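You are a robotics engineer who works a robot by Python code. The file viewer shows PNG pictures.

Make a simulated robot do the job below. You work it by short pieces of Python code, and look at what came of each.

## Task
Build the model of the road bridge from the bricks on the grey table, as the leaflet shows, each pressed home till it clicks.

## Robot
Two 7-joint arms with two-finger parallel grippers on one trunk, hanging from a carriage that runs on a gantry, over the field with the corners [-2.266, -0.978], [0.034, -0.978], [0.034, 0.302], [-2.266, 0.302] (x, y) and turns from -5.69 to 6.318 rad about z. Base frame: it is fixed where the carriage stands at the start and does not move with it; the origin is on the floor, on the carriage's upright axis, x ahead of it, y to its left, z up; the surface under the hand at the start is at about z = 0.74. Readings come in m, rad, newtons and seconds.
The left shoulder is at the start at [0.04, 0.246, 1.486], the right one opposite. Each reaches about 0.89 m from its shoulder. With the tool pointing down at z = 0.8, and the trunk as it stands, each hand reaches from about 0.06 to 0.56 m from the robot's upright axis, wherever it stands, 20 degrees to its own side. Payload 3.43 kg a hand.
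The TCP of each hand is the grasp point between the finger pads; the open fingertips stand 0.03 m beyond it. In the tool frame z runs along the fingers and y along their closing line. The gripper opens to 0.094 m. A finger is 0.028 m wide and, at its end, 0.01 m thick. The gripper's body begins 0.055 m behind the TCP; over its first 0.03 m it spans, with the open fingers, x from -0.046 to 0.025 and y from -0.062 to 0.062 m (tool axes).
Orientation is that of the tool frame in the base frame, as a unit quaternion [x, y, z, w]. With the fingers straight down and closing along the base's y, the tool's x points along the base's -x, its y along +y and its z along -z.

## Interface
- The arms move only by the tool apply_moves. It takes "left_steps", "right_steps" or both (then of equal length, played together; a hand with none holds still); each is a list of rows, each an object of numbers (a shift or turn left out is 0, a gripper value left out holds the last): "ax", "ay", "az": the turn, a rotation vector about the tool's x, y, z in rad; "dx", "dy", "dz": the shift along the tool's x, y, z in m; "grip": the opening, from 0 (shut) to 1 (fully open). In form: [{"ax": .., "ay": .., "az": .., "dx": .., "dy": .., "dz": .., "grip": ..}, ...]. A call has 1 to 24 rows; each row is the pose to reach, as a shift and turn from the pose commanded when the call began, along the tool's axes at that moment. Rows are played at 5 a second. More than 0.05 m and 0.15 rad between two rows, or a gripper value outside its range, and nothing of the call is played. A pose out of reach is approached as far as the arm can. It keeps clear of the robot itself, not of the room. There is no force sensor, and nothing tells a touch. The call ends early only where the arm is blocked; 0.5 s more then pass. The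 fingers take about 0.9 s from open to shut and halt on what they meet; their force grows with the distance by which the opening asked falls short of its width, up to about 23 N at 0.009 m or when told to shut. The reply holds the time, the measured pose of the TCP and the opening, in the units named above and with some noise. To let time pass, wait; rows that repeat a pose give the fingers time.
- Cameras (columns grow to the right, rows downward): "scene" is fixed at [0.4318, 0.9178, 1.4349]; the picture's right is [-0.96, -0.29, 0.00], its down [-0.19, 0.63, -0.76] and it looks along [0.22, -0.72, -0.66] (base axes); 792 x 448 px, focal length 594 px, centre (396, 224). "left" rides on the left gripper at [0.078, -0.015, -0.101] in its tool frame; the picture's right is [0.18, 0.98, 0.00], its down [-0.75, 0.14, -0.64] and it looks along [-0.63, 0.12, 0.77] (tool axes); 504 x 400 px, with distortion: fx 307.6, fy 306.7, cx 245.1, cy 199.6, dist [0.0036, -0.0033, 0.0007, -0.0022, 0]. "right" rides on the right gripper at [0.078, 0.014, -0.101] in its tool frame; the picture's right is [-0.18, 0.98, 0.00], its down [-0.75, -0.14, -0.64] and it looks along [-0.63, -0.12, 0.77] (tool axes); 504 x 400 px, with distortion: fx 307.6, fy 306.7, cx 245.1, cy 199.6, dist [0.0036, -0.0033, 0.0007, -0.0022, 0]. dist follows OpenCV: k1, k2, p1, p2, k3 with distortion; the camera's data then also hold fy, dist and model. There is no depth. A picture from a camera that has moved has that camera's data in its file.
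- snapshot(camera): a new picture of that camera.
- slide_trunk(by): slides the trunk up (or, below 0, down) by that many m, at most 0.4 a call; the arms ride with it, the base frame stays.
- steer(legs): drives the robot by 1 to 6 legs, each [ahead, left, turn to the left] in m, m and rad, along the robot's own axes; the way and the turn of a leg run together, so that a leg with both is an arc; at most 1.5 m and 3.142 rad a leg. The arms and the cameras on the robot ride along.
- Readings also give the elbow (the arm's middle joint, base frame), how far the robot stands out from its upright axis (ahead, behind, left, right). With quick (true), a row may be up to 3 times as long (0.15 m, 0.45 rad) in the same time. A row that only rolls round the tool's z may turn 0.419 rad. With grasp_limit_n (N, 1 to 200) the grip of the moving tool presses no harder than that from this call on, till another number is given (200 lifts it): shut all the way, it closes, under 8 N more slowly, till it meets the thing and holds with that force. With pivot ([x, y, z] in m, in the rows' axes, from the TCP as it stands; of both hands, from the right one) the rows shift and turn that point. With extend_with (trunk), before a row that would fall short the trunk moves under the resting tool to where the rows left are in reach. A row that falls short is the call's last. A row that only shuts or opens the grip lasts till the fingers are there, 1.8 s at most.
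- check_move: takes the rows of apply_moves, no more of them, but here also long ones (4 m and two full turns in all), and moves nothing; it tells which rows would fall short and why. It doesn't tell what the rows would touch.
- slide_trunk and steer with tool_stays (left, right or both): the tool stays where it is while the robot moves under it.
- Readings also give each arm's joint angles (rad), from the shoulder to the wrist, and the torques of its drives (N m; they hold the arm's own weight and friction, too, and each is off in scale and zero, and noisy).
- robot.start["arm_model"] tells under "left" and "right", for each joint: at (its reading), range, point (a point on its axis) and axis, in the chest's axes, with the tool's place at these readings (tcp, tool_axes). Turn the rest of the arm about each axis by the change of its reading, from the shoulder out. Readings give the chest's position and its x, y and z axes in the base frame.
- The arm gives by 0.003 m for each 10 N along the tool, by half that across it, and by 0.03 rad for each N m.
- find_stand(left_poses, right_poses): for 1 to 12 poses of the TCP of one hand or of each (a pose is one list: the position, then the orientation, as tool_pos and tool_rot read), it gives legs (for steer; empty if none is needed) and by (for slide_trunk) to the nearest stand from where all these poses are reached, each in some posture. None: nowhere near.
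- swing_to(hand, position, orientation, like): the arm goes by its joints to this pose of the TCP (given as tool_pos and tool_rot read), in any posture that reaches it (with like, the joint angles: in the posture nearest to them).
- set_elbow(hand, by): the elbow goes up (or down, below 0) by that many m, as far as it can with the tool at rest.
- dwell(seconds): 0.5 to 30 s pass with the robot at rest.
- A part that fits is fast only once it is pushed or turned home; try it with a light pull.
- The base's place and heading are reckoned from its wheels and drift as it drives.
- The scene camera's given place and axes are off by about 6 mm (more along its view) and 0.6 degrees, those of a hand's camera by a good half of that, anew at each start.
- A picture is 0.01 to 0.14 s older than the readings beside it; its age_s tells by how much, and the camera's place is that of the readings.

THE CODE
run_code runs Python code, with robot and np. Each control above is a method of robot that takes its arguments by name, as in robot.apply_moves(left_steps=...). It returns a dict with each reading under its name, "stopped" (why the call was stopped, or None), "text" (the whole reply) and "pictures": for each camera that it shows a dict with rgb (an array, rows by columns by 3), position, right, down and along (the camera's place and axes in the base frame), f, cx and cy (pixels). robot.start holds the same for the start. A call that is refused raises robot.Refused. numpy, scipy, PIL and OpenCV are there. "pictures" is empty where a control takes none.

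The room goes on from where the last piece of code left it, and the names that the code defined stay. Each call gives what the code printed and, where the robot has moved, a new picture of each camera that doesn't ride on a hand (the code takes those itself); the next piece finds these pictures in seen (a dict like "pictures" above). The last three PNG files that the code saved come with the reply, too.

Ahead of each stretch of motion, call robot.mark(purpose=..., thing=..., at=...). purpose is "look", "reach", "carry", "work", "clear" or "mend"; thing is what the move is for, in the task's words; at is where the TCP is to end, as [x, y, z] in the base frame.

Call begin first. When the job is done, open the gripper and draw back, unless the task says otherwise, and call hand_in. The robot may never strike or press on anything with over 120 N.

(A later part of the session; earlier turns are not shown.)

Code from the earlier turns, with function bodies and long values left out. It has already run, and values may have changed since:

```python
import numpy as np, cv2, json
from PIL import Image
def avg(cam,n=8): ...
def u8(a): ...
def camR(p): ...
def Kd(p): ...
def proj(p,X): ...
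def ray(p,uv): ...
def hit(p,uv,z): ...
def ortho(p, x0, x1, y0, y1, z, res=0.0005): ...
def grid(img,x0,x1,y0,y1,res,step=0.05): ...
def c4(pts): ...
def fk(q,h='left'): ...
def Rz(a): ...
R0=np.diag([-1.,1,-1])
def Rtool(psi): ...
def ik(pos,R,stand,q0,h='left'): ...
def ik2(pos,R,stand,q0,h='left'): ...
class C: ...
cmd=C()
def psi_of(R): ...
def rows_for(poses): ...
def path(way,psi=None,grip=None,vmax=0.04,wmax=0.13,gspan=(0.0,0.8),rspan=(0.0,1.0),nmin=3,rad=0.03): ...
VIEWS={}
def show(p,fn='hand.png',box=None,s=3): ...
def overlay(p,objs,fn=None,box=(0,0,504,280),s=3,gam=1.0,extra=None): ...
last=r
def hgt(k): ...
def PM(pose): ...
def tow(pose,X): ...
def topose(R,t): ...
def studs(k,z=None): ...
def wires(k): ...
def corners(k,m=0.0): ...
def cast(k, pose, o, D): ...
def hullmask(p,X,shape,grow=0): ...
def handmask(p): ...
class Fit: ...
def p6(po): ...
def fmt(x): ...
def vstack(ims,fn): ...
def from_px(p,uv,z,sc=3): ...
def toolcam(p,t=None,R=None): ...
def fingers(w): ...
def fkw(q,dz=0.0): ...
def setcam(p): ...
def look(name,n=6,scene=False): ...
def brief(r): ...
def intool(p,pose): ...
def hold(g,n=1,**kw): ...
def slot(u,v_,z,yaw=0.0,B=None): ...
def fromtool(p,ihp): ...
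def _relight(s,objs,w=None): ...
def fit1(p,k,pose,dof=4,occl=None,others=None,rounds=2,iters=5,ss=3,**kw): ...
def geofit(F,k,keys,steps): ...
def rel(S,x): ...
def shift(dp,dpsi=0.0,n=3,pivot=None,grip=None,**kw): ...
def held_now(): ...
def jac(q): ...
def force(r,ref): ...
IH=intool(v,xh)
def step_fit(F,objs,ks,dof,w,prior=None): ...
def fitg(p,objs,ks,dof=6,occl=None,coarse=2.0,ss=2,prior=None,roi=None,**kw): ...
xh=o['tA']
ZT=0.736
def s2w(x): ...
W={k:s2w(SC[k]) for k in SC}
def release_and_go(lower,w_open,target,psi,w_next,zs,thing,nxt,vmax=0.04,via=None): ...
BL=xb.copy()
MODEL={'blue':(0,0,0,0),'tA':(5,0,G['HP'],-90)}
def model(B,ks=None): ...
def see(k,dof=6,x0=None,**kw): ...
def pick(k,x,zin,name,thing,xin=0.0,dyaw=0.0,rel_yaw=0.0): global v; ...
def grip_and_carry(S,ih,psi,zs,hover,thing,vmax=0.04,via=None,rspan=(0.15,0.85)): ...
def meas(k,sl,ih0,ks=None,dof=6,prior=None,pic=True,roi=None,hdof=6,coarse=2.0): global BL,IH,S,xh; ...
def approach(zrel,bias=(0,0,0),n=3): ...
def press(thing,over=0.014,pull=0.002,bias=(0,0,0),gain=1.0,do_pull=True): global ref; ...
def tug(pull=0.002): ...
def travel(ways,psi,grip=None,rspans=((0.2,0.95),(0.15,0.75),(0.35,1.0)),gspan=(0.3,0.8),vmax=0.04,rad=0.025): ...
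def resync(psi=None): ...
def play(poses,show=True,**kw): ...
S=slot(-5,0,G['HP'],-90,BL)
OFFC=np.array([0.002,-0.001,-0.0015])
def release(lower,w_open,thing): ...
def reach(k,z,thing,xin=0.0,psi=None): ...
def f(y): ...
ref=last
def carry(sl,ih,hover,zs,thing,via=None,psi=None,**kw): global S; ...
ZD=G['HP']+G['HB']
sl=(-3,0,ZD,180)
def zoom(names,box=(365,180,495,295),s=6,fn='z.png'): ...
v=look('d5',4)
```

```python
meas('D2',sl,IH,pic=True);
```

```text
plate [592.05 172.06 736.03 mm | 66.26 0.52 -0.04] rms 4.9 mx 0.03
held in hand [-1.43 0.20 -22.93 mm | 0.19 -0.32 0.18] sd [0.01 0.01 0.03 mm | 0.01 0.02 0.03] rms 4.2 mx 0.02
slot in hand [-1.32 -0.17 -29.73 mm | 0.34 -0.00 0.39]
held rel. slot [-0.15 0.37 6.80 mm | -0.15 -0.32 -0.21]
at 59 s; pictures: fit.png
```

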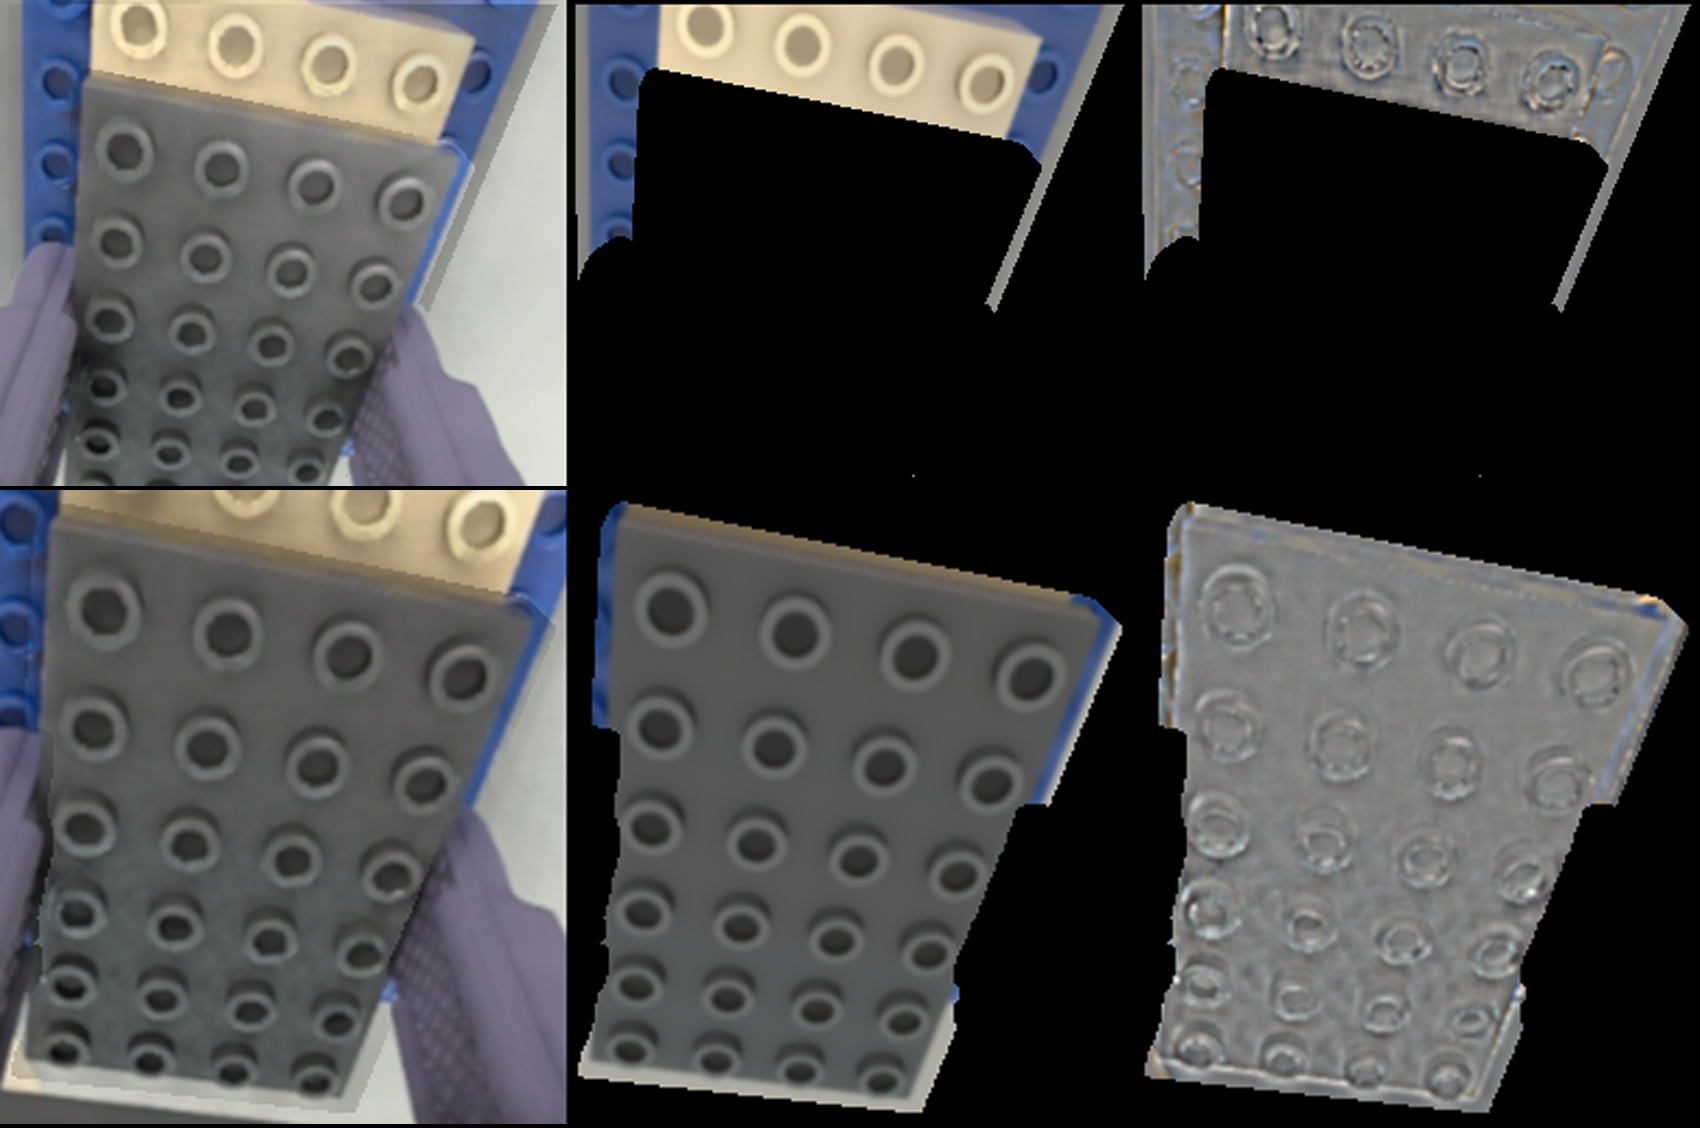

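```python
approach(0.0047,(0,-0.0001,0),n=3); v=look('d6',4)
```

```text
t 59.5 w 0.0627 trunk [-0.459, 0.322] q [0.119, -0.145, 1.021, 1.716, -1.122, -1.77, -0.726] tq [7.41, 5.77, -1.86, 7.9, -0.16, 0.11, 0.04]
   fk [570.9 125.9 788.8] psi -113.52 fk-cmd [ 1.5  0.4 -2.1] [ 0.15  0.17 -0.46]
   meas-cmd mm [ 2.4 -0.2 -1.4] deg [ 0.19  0.13 -0.35]
at 59 s; pictures: scene
```

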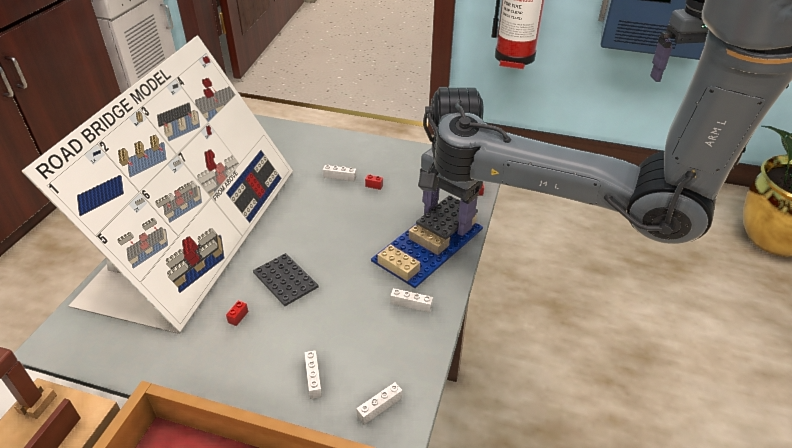

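```python
meas('D2',sl,IH,pic=False);
```

```text
plate [592.17 171.38 736.13 mm | 66.31 0.67 -0.05] rms 4.8 mx 0.02
held in hand [-1.41 0.20 -22.93 mm | 0.20 -0.30 0.18] sd [0.01 0.01 0.03 mm | 0.01 0.02 0.03] rms 4.1 mx 0.02
slot in hand [-1.91 1.38 -27.63 mm | -0.17 -0.00 0.56]
held rel. slot [0.46 -1.17 4.70 mm | 0.37 -0.30 -0.38]
at 59 s; pictures: none, as the robot has not moved
```

```python
ZS=0.0044
def settle(thing,pre=0.0013,gain=0.9,bias=(0,0,0),ygain=0.6,more=0.0012,purpose='work'):
    global ref
    r_=rel(S,xh); d=gain*Rz(S[3])@np.r_[np.array(bias[:2])-r_[:2],0]; h=r_[2]-bias[2]; dpsi=-r_[3]*ygain
    d=d+(Rz(dpsi)-np.eye(3))@(cmd.p-(xh[:3]-OFFC)); d[2]=0; p=cmd.p.copy(); R=cmd.R; ref=last
    robot.mark(purpose=purpose,thing=thing,at=[float(c) for c in p+d-[0,0,h]+OFFC])
    z=ZS-pre-h; cmd.seat=p+d-[0,0,h]
    po=[(p+[0,0,z],R,cmd.g)]+[(p+d*s+[0,0,z-more*s*s],Rz(dpsi*s)@R,cmd.g) for s in (0.35,0.7,1.0)]
    r=play(po); print('force',force(r,ref))
settle('first grey deck plate',purpose='mend',more=0.0008); v=look('d7',4)
```

```text
t 60.4 w 0.0627 trunk [-0.459, 0.322] q [0.115, -0.14, 1.016, 1.712, -1.121, -1.763, -0.719] tq [7.03, 4.42, -2.49, 6.65, -0.07, 0.01, 0.13]
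   fk [571.8 125.9 787.8] psi -113.35 fk-cmd [ 1.2  0.5 -0.7] [ 0.1   0.06 -0.07]
   meas-cmd mm [ 2.7 -0.3 -0.1] deg [ 0.1   0.06 -0.13]
force [-1.1 -1.4 -2.8]
at 60 s; pictures: scene
```

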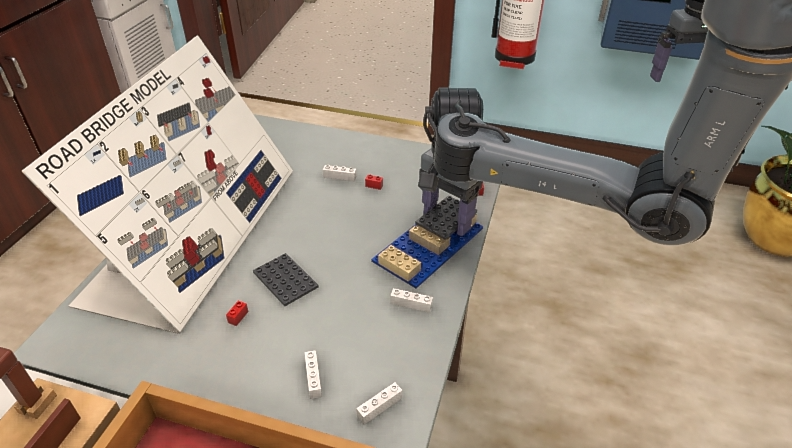

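```python
meas('D2',sl,IH,pic=False);
```

```text
plate [591.30 171.45 735.94 mm | 66.86 0.50 -0.03] rms 5.1 mx 0.02
held in hand [-1.41 0.20 -22.94 mm | 0.19 -0.28 0.17] sd [0.01 0.01 0.03 mm | 0.01 0.02 0.03] rms 4.3 mx 0.02
slot in hand [-1.35 0.17 -26.68 mm | 0.21 -0.07 0.41]
held rel. slot [-0.08 0.03 3.74 mm | -0.02 -0.21 -0.23]
at 60 s; pictures: none, as the robot has not moved
```

```python
def push(thing,over):
    robot.mark(purpose='work',thing=thing,at=[float(c) for c in cmd.seat+OFFC])
    z0=cmd.p[2]-cmd.seat[2]
    r=play([(cmd.seat+[0,0,z0+(-over-z0)*s],cmd.R,cmd.g) for s in (0.2,0.5,0.8,1.0)]); print('force',force(r,ref))
push('first grey deck plate',0.010); v=look('d8',4,scene=True)
```

```text
t 61.5 w 0.0627 trunk [-0.459, 0.322] q [0.096, -0.119, 0.986, 1.691, -1.121, -1.737, -0.698] tq [4.61, 2.8, -1.8, 2.12, 0.14, 0.85, 0.02]
   fk [572.5 124.5 782. ] psi -113.91 fk-cmd [ 2.  -0.9  5.8] [ 0.21 -0.12 -0.63]
   meas-cmd mm [ 3.6 -0.8  7.1] deg [ 0.16 -0.03 -0.64]
force [  4.8  -4.3 -20.8]
at 61 s; pictures: scene
```

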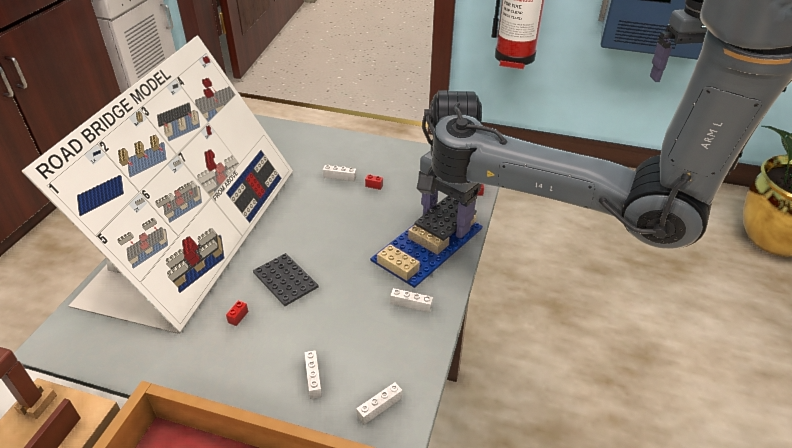

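```python
meas('D2',sl,IH,pic=False); zoom(['d4','d8'])
```

```text
plate [592.61 170.13 735.70 mm | 66.33 0.74 -0.12] rms 4.9 mx 0.03
held in hand [-1.39 0.24 -19.19 mm | 0.23 0.69 -1.37] sd [0.00 0.01 0.02 mm | 0.01 0.02 0.03] rms 3.9 mx 0.02
slot in hand [-1.41 0.17 -21.33 mm | 0.24 -0.22 0.49]
held rel. slot [-0.01 0.07 2.14 mm | -0.01 0.90 -1.86]
at 61 s; pictures: z.png
```

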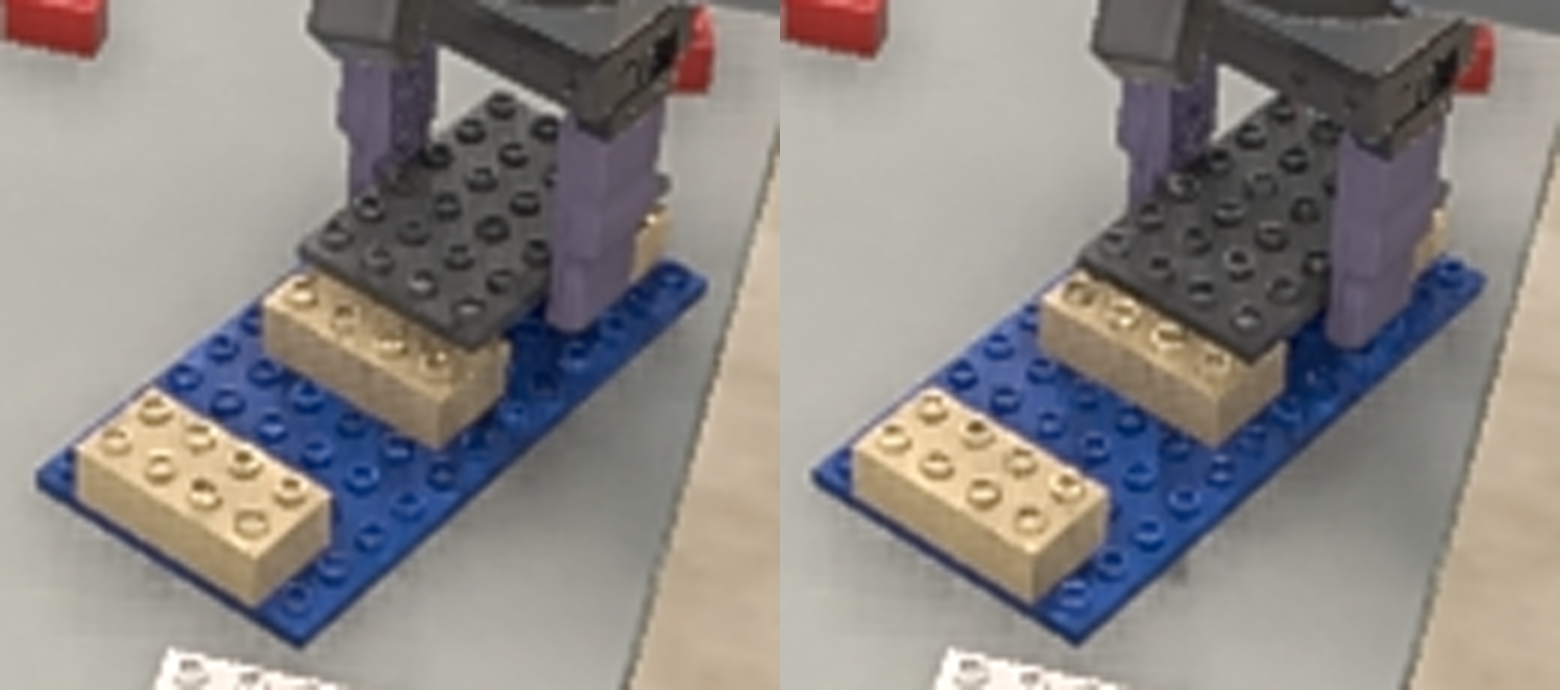

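```python
Rh=cmd.R@R0; s0=cmd.seat.copy()
robot.mark(purpose='clear',thing='first grey deck plate',at=[float(c) for c in s0+[0,0,0.03]+OFFC])
play([(s0+[0,0,-0.005],cmd.R,0.0),(s0+[0,0,-0.002],cmd.R,0.0),(s0+[0,0,-0.002],cmd.R,0.072/0.094)],show=False)
top=s0+Rh@[0.0066,0,0]+[0,0,0.0209]; g=0.038/0.094
robot.mark(purpose='work',thing='first grey deck plate',at=[float(c) for c in top+OFFC])
po=[(s0+[0,0,0.012],cmd.R,cmd.g),((s0+top)/2*[1,1,0]+[0,0,top[2]+0.007],cmd.R,cmd.g),(top+[0,0,0.009],cmd.R,cmd.g),(top+[0,0,0.009],cmd.R,g)]
print(robot.check_move(left_steps=rows_for(po))['text'])
ref=play(po); v=look('d9',3); cmd.seat=top
overlay(v,{'D2':slot(*sl,B=BL)},'o.png',gam=0.8);
```

```text
every row is in reach
t 64.4 w 0.0376 trunk [-0.459, 0.322] q [0.18, -0.197, 1.061, 1.787, -1.105, -1.859, -0.798] tq [8.06, 5.57, -3.21, 7.89, 0.03, 0.03, 0.1]
   fk [569.2 118.1 814.5] psi -114.04 fk-cmd [ 1.2 -1.2 -1.6] [ 0.22 -0.05 -0.76]
   meas-cmd mm [ 2.1 -2.1 -1. ] deg [ 0.06 -0.1  -0.8 ]
at 64 s; pictures: scene, o.png
```

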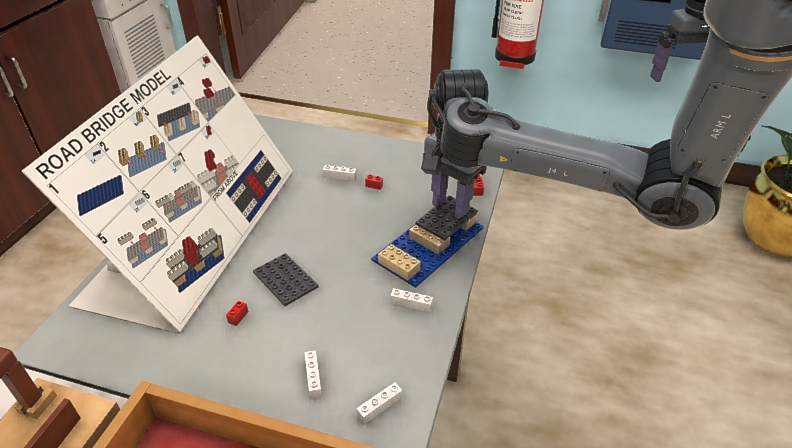

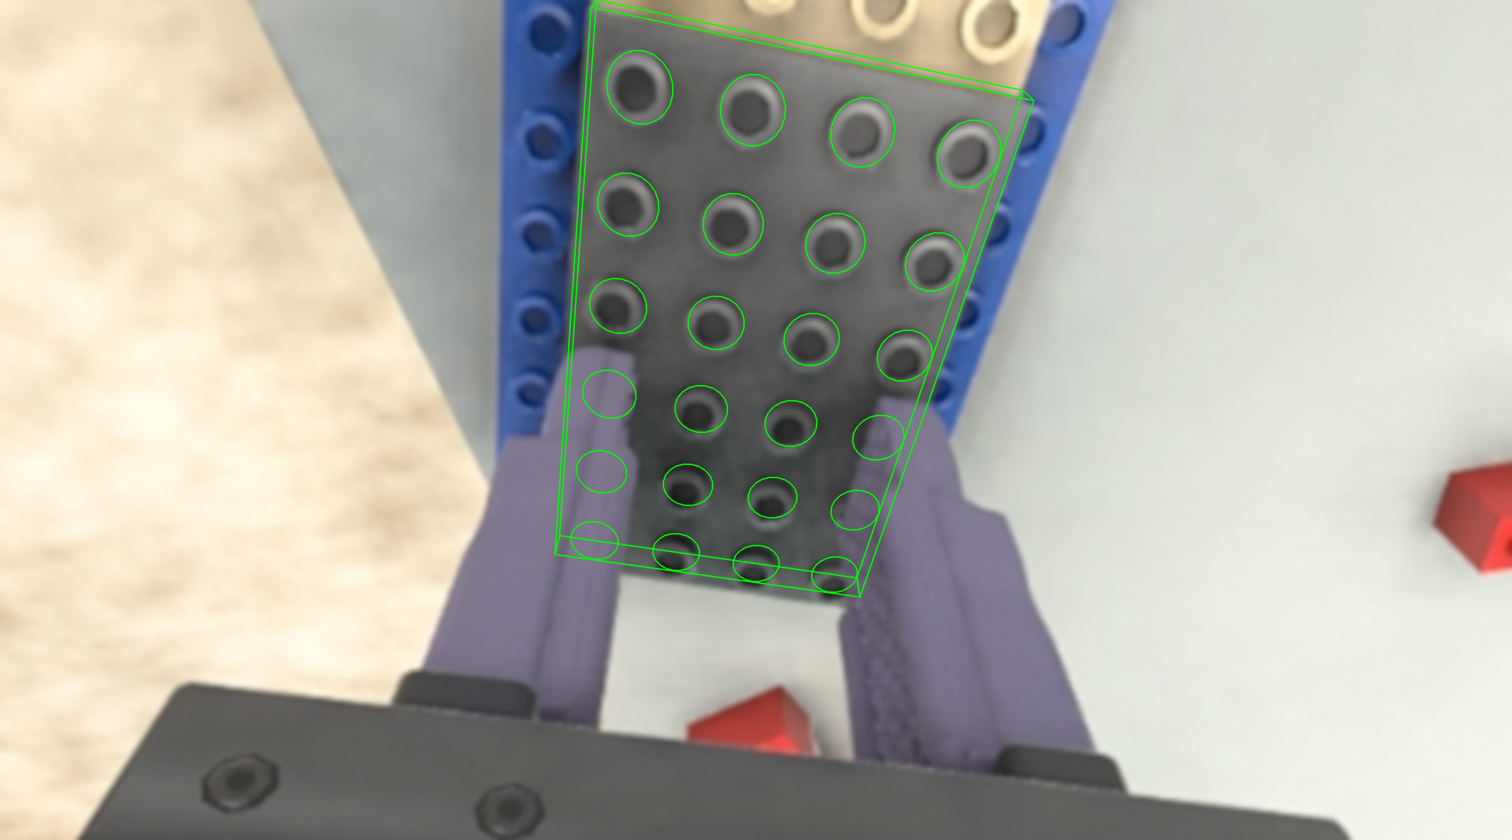

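```python
r=play([(top+[0,0,z],cmd.R,cmd.g) for z in (0.004,0.0,-0.005,-0.011,-0.016,-0.016)]); print(force(r,ref)); v=look('d10',4,scene=True)
```

```text
t 65.7 w 0.0371 trunk [-0.459, 0.322] q [0.155, -0.178, 1.04, 1.759, -1.108, -1.824, -0.771] tq [-1.51, 0.09, 1.14, -4.34, 0.21, 1.42, 0.07]
   fk [569.1 119.1 804.3] psi -114.02 fk-cmd [ 1.1 -0.2 13.2] [ 0.16  0.06 -0.74]
   meas-cmd mm [ 2.4 -0.2 14.9] deg [ 0.16 -0.03 -0.7 ]
[  9.8  -2.5 -45.2]
at 66 s; pictures: scene
```

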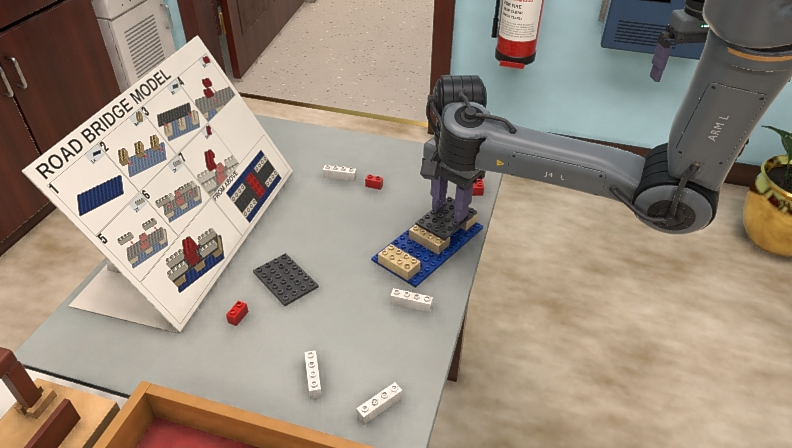

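```python
meas('D2',sl,intool(v,slot(*sl,B=BL)),pic=False); zoom(['d8','d10']); print('deck',fmt(xh))
```

```text
plate [591.29 170.57 734.87 mm | 66.32 0.84 0.09] rms 4.8 mx 0.02
held in hand [-7.81 -0.14 -44.01 mm | 0.36 -0.24 0.41] sd [0.01 0.01 0.03 mm | 0.01 0.03 0.05] rms 3.5 mx 0.02
slot in hand [-7.63 -0.10 -44.49 mm | 0.34 -0.31 0.61]
held rel. slot [-0.19 -0.03 0.48 mm | 0.01 0.07 -0.20]
deck [572.10 126.42 760.34 mm | -113.66 0.63 0.11]
at 66 s; pictures: z.png
```

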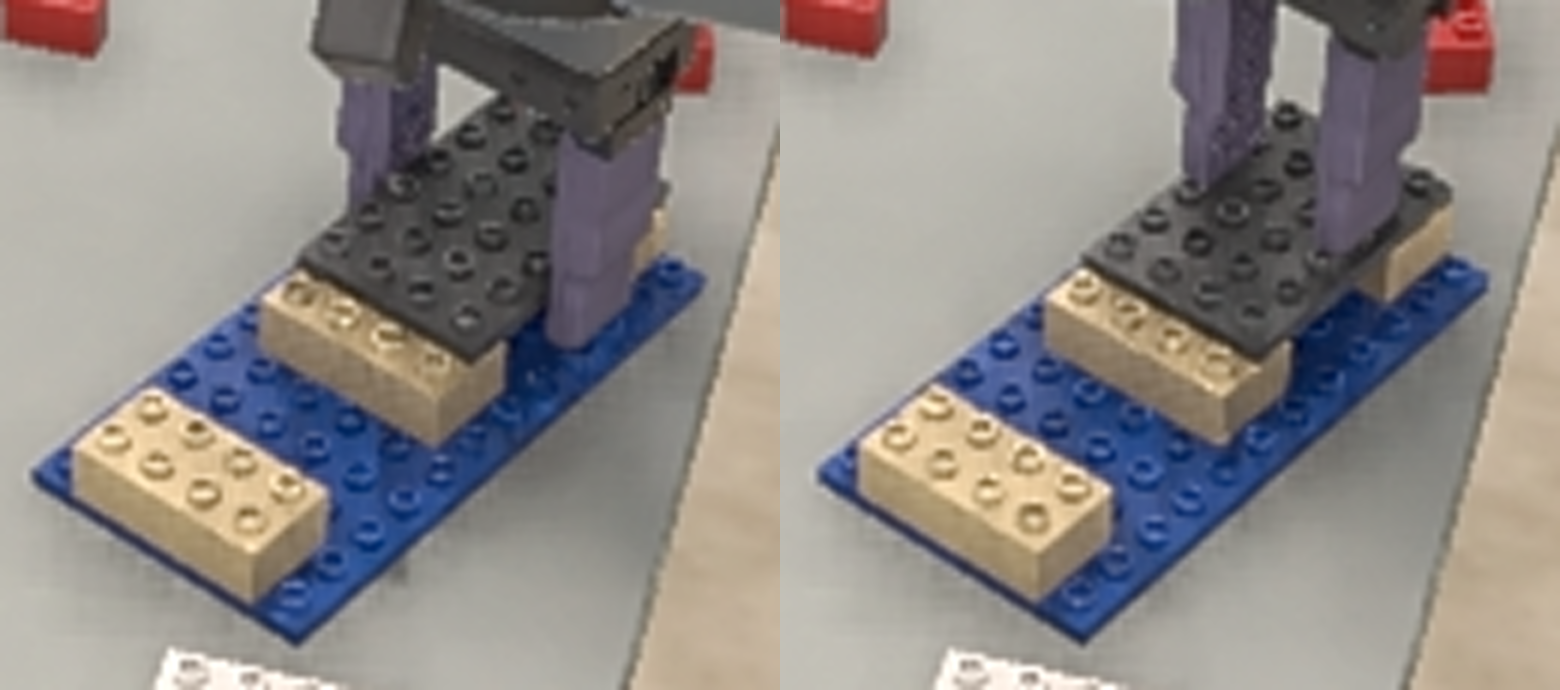

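```python
MODEL['D2']=sl; BL=np.array([0.5915,0.171,ZT,66.35,0,0])
OFFC=np.array([0.002,-0.001,-0.002]); OFFPSI=-0.45
tg=reach('D1',0.062,'second grey deck plate',-0.002); p=cmd.p.copy()
travel([[[p[0],p[1],top[2]+0.022],[tg[0],tg[1],0.82],tg],[[p[0],p[1],top[2]+0.018],tg]],W['D1'][3]-OFFPSI,0.082/0.094,rspans=[(0.25,1.0)],gspan=(0.3,0.85),rad=0.012)
v=look('e0',scene=True); overlay(v,{k:W[k] for k in['D1','R1']},'o.png');
```

```text
20 rows (0.25, 1.0)
t 70.1 w 0.0818 trunk [-0.459, 0.322] q [0.154, 0.426, 1.232, 1.129, -0.419, -1.585, -0.262] tq [5.28, 17.79, -0.4, 8.5, -0.12, -0.03, 0.04]
   fk [794.7 320.7 796.9] psi -33.00 fk-cmd [ 3.9 -2.4 -3.1] [-0.2   0.17 -0.8 ]
   meas-cmd mm [ 4.  -2.4 -2.8] deg [-0.22  0.06 -0.68]
at 70 s; pictures: scene, o.png
```

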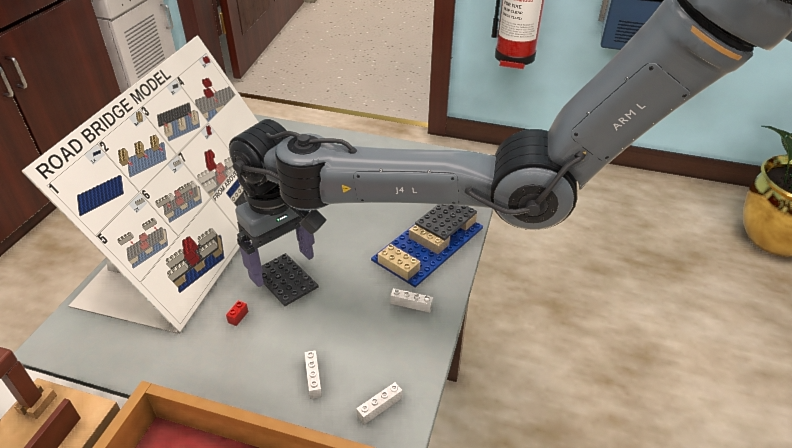

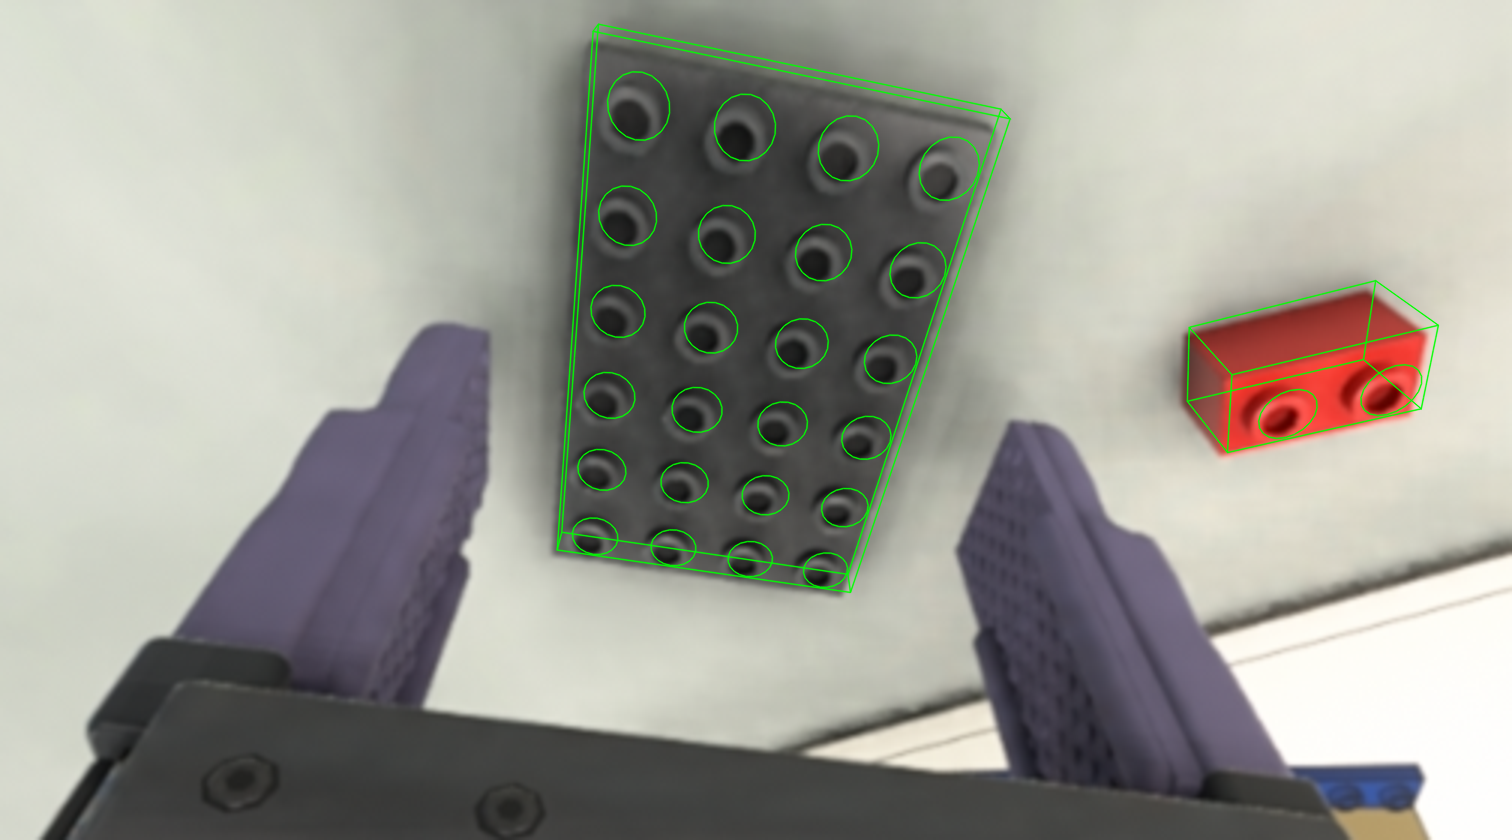

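```python
x,F=see('D1',coarse=2.5); vstack([F.pic(3)],'fit.png')
```

```text
D1 [792.29 321.10 735.68 mm | -32.76 0.04 0.31] sd [0.02 0.01 0.04 mm | 0.01 0.04 0.04] rms 3.6 mx 0.01 in hand [-2.18 -0.73 -61.23 mm | 0.25 0.12 0.24]
at 70 s; pictures: fit.png
```

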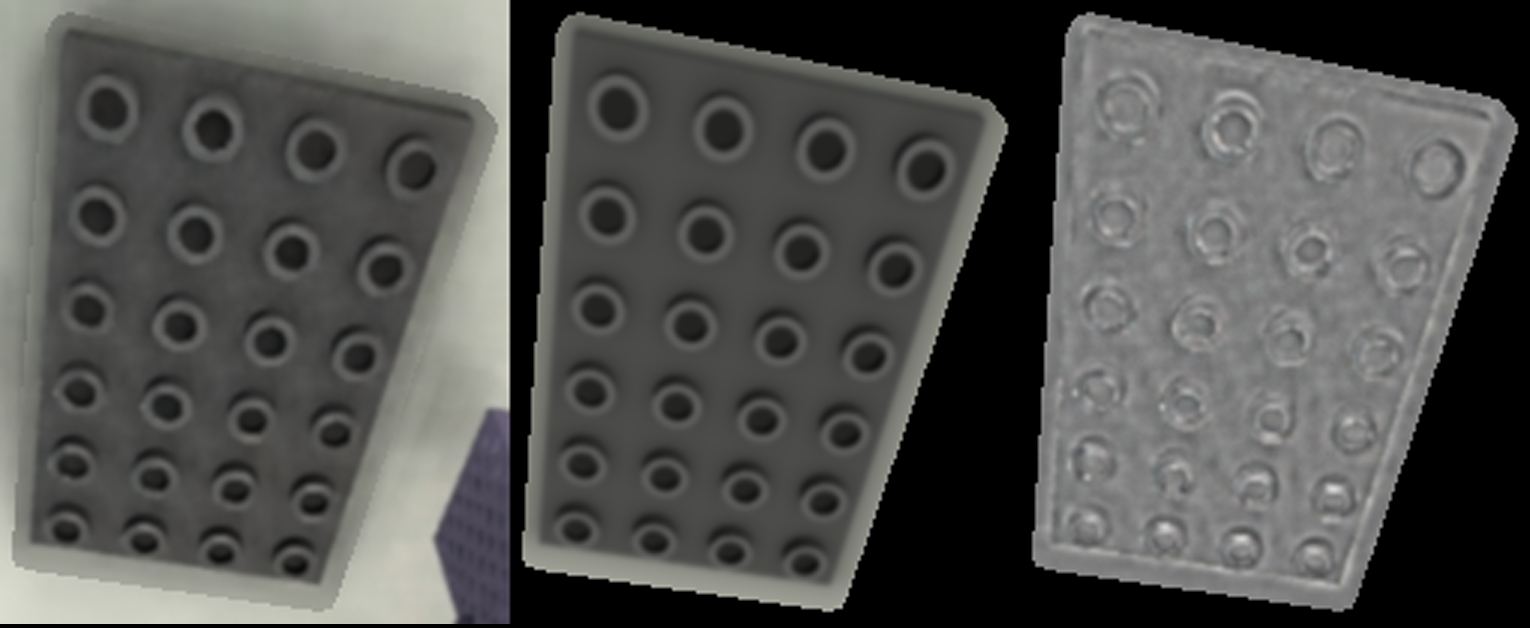

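```python
pick('D1',x,-0.0341,'e1','second grey deck plate',xin=-0.002); hold(0.0,show=False); print('gripped',last['left_width'])
sl=(3,0,ZD,0); ih1=np.array([-0.002,0.0002,-0.0341,0.2])
carry(sl,ih1-[0.001,0,0,0],0.0105,0.825,'second grey deck plate',rspans=[(0.15,0.9)])
v=look('e2',scene=True); overlay(v,{**model(BL,['blue','D2']),'D1#':fromtool(v,ih1)},'o.png',gam=0.8);
```

```text
gripped 0.0628
24 rows (0.15, 0.9)
t 77.7 w 0.0628 trunk [-0.459, 0.322] q [-0.11, -0.028, 0.803, 1.833, 0.337, -1.747, 1.178] tq [4.69, 8.4, -0.23, 8.47, 0.03, 0.05, 0.1]
   fk [612.5 218.1 805.5] psi 66.09 fk-cmd [ 2.4 -0.6 -2.7] [ 0.11  0.01 -0.51]
   meas-cmd mm [ 2.4 -0.7 -2.1] deg [ 0.1   0.06 -0.43]
at 78 s; pictures: scene, o.png
```

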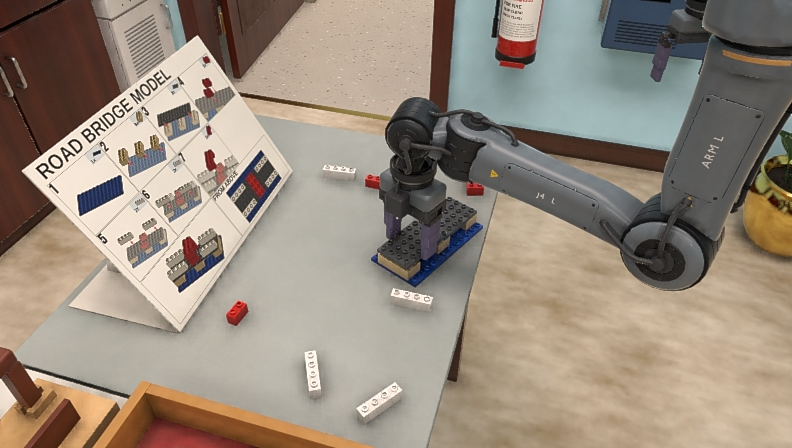

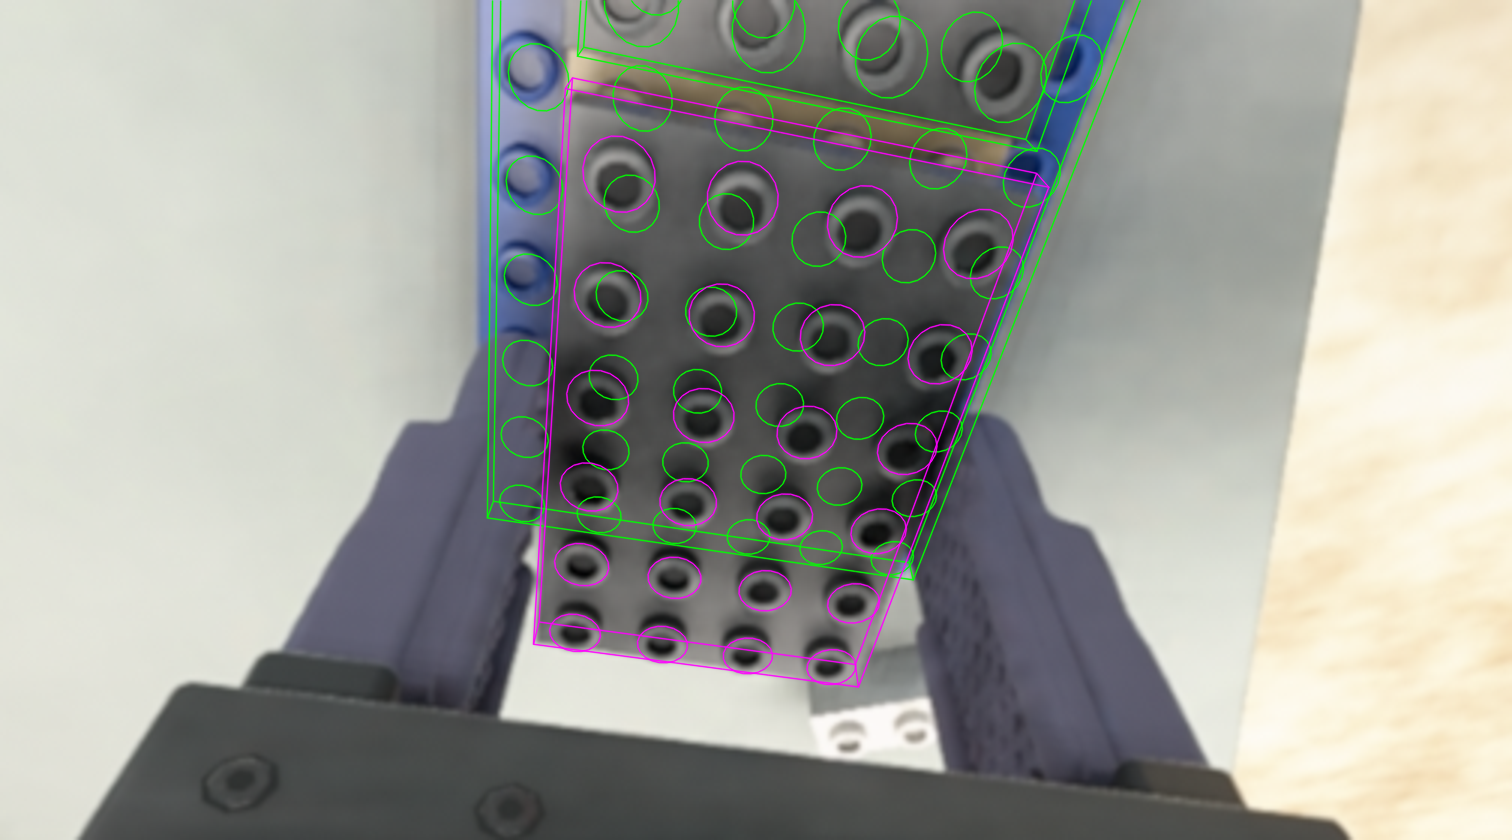

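```python
v2=v; v=VIEWS['e1']; x1,_=see('D1',x0=x); ih1=intool(v,x1); v=v2
meas('D1',sl,[ih1[0],0.0002,ih1[2],0.2],coarse=2.5);
```

```text
D1 [793.28 321.84 736.62 mm | -32.57 -0.03 0.13] sd [0.01 0.01 0.03 mm | 0.01 0.03 0.03] rms 3.4 mx 0.02 in hand [-0.85 0.42 -35.05 mm | -0.20 0.15 0.10]
plate [593.10 169.29 736.28 mm | 66.54 -0.56 -0.16] rms 5.4 mx 0.01
held in hand [-0.54 0.22 -35.38 mm | 0.08 -0.30 0.52] sd [0.01 0.02 0.04 mm | 0.01 0.03 0.03] rms 5.3 mx 0.02
slot in hand [-4.32 -1.51 -44.02 mm | 0.45 -0.42 0.54]
held rel. slot [3.71 1.63 8.70 mm | -0.37 0.11 -0.02]
at 78 s; pictures: fit.png
```

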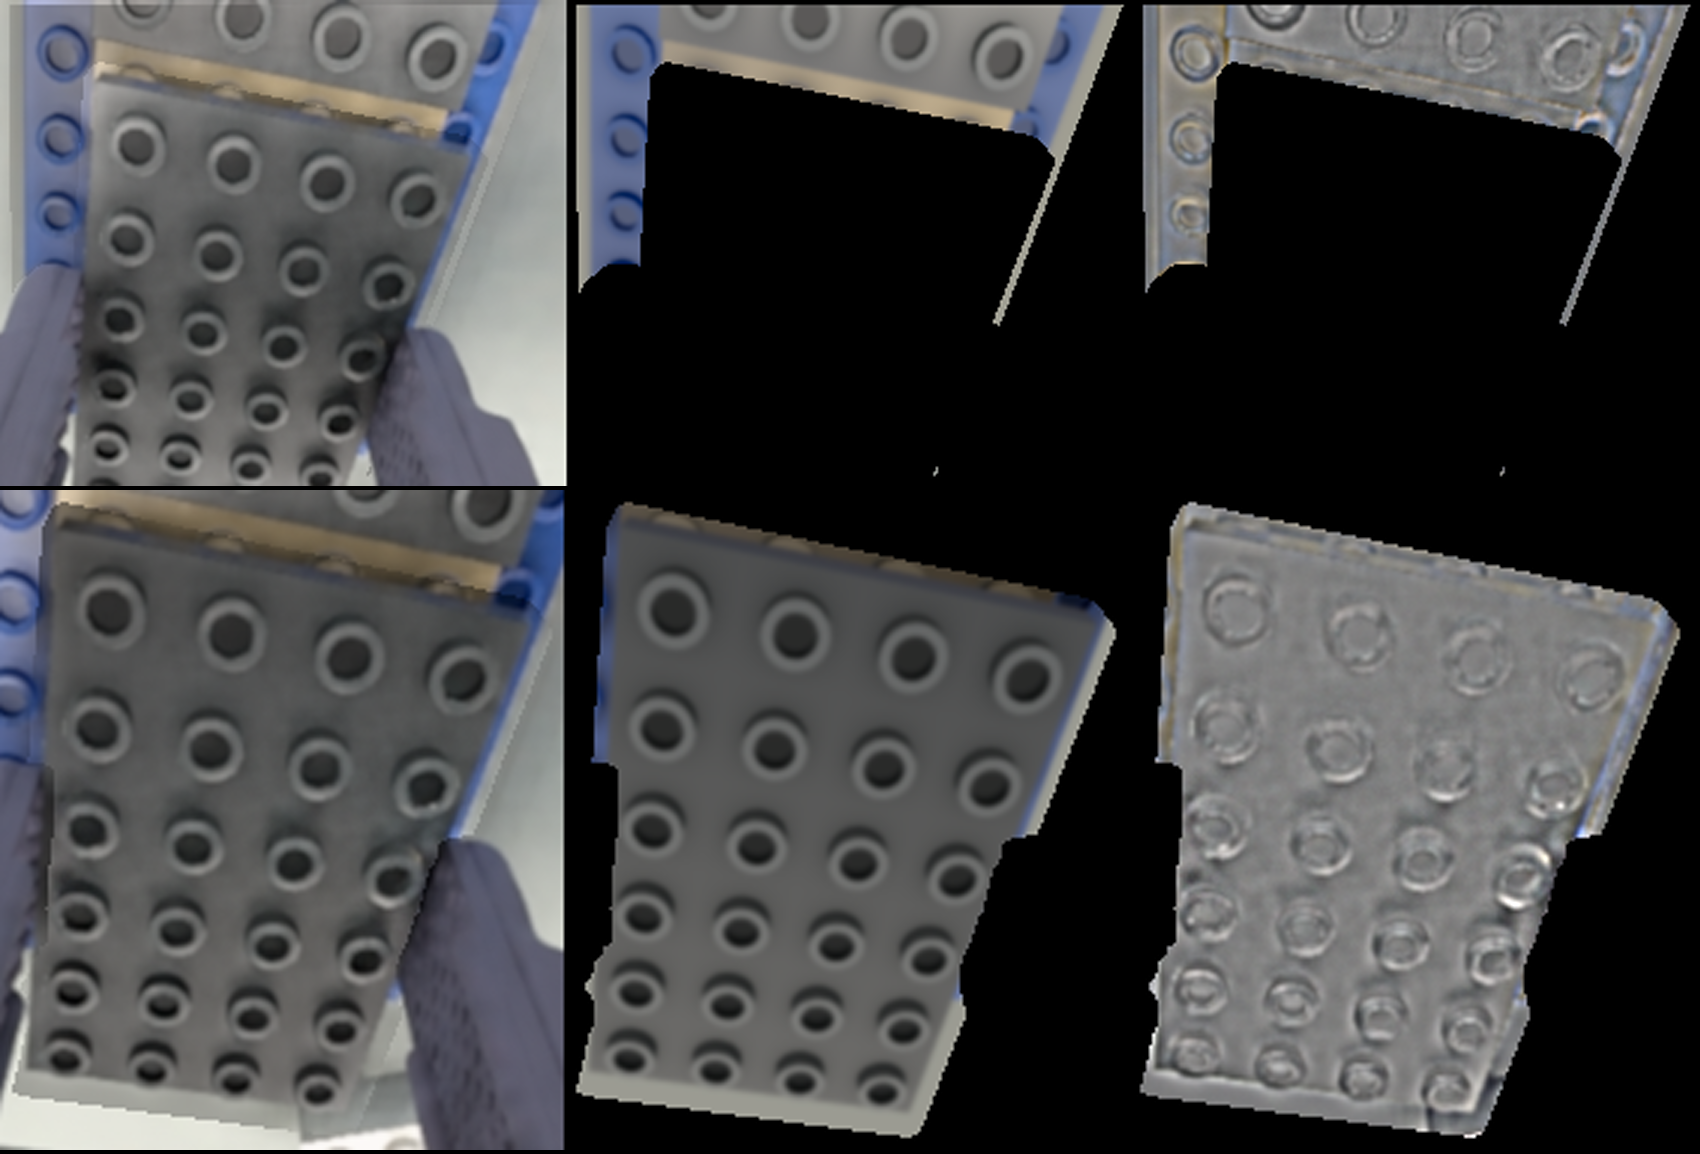

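```python
approach(0.0054,(0.0009,0.0003,0),n=3); v=look('e3',4)
```

```text
t 78.7 w 0.0628 trunk [-0.459, 0.322] q [-0.11, -0.028, 0.794, 1.827, 0.342, -1.742, 1.189] tq [4.36, 8.02, -0.62, 8.31, 0.04, -0.07, 0.16]
   fk [611.5 215.3 803.2] psi 66.51 fk-cmd [ 1.2 -0.2 -1.7] [ 0.13  0.09 -0.46]
   meas-cmd mm [ 2.6 -0.9 -0.9] deg [ 0.1   0.06 -0.38]
at 79 s; pictures: scene
```

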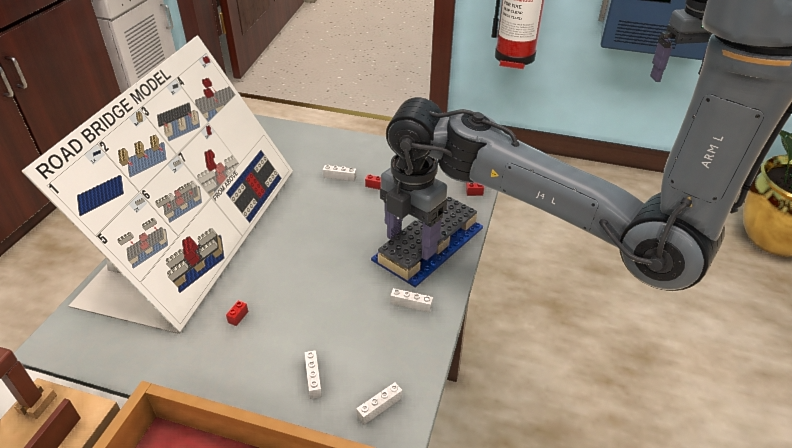

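```python
meas('D1',sl,IH,pic=False);
```

```text
plate [592.43 169.27 735.61 mm | 66.52 -0.56 -0.02] rms 5.6 mx 0.02
held in hand [-0.56 0.22 -35.35 mm | 0.09 -0.29 0.53] sd [0.01 0.02 0.04 mm | 0.01 0.03 0.03] rms 5.2 mx 0.02
slot in hand [-1.64 -0.88 -42.39 mm | 0.01 -0.38 0.59]
held rel. slot [1.00 1.05 7.05 mm | 0.07 0.09 -0.06]
at 79 s; pictures: none, as the robot has not moved
```

```python
settle('second grey deck plate',pre=0.0009,more=0.0014,gain=1.0); v=look('e4',4)
```

```text
t 79.7 w 0.0628 trunk [-0.459, 0.322] q [-0.105, -0.028, 0.796, 1.817, 0.342, -1.733, 1.187] tq [3.68, 5.54, -0.36, 5.42, -0.13, 0.4, -0.14]
   fk [613.  214.5 800.7] psi 66.54 fk-cmd [2.1 0.3 0.8] [ 0.07 -0.02 -0.38]
   meas-cmd mm [4.  1.1 1.5] deg [ 0.    0.   -0.34]
force [ 1.8 -1.2 -9.3]
at 80 s; pictures: scene
```

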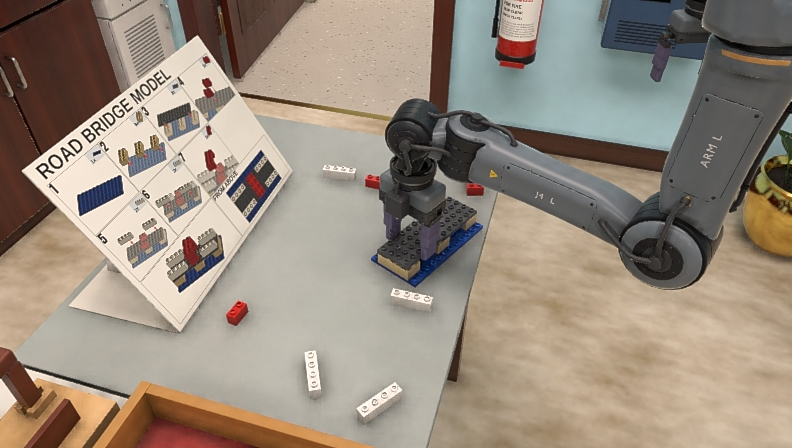

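```python
meas('D1',sl,IH,pic=False);
```

```text
plate [592.18 168.97 735.63 mm | 66.38 -0.54 -0.07] rms 5.2 mx 0.02
held in hand [-0.57 0.24 -35.33 mm | 0.07 -0.29 0.54] sd [0.01 0.02 0.03 mm | 0.01 0.03 0.03] rms 5.4 mx 0.03
slot in hand [-1.86 0.93 -39.90 mm | -0.16 -0.29 0.54]
held rel. slot [1.25 -0.72 4.58 mm | 0.24 0.01 -0.00]
at 80 s; pictures: none, as the robot has not moved
```

```python
Rh=cmd.R@R0; p=cmd.p.copy(); R=cmd.R
po=[(p+Rh@[0,0,0.0019],R,0.0),(p+Rh@[-0.0004,0.0001,0.002],R,0.0),(p+Rh@[-0.0008,0.0003,0.0018],Rz(-0.1)@R,0.0),(p+Rh@[-0.0008,0.0003,0.0008],Rz(-0.1)@R,0.0)]
r=play(po); print(force(r,ref)); v=look('e5',4)
```

```text
t 80.7 w 0.0628 trunk [-0.459, 0.322] q [-0.105, -0.024, 0.792, 1.815, 0.344, -1.733, 1.19] tq [3.88, 6.49, -1.39, 6.0, -0.04, 0.38, 0.13]
   fk [614.  213.9 801.1] psi 66.58 fk-cmd [3.7 0.3 0.3] [ 0.17 -0.1  -0.24]
   meas-cmd mm [4.9 0.1 0.8] deg [ 0.    0.   -0.08]
[ 2.1 -1.9 -7.8]
at 81 s; pictures: scene
```

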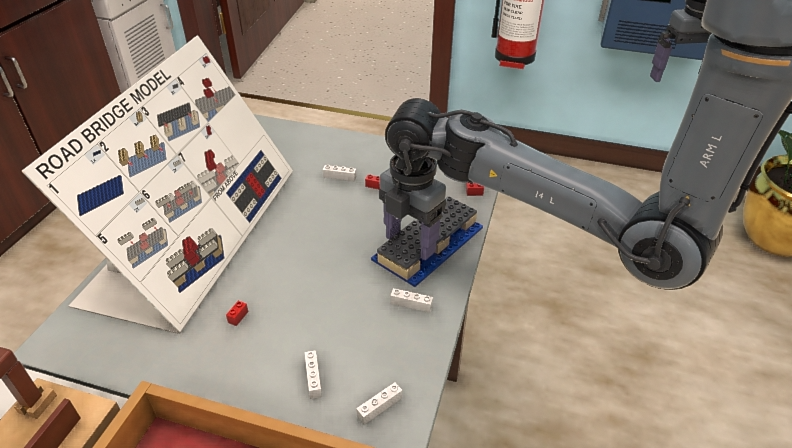

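```python
meas('D1',sl,IH,pic=False);
```

```text
plate [593.20 168.88 735.95 mm | 66.34 -0.49 -0.19] rms 5.3 mx 0.01
held in hand [-0.56 0.23 -35.32 mm | 0.08 -0.32 0.55] sd [0.01 0.02 0.04 mm | 0.01 0.03 0.03] rms 5.3 mx 0.03
slot in hand [-1.50 1.14 -39.83 mm | -0.24 -0.34 0.57]
held rel. slot [0.90 -0.94 4.52 mm | 0.32 0.02 -0.03]
at 81 s; pictures: none, as the robot has not moved
```

```python
robot.mark(purpose='mend',thing='second grey deck plate',at=[0.612,0.214,0.797])
shift(Rh@[0.0005,0,0.0034],-0.1,n=2); v=look('e6',4,scene=True)
```

```text
t 81.9 w 0.0628 trunk [-0.459, 0.322] q [-0.106, -0.026, 0.792, 1.82, 0.34, -1.738, 1.183] tq [5.11, 7.89, -0.06, 8.79, -0.16, 0.08, -0.01]
   fk [612.6 213.4 802.1] psi 65.95 fk-cmd [ 2.2 -0.6 -2.1] [ 0.12  0.05 -0.78]
   meas-cmd mm [ 2.7 -1.2 -0.4] deg [ 0.16 -0.03 -0.81]
at 82 s; pictures: scene
```

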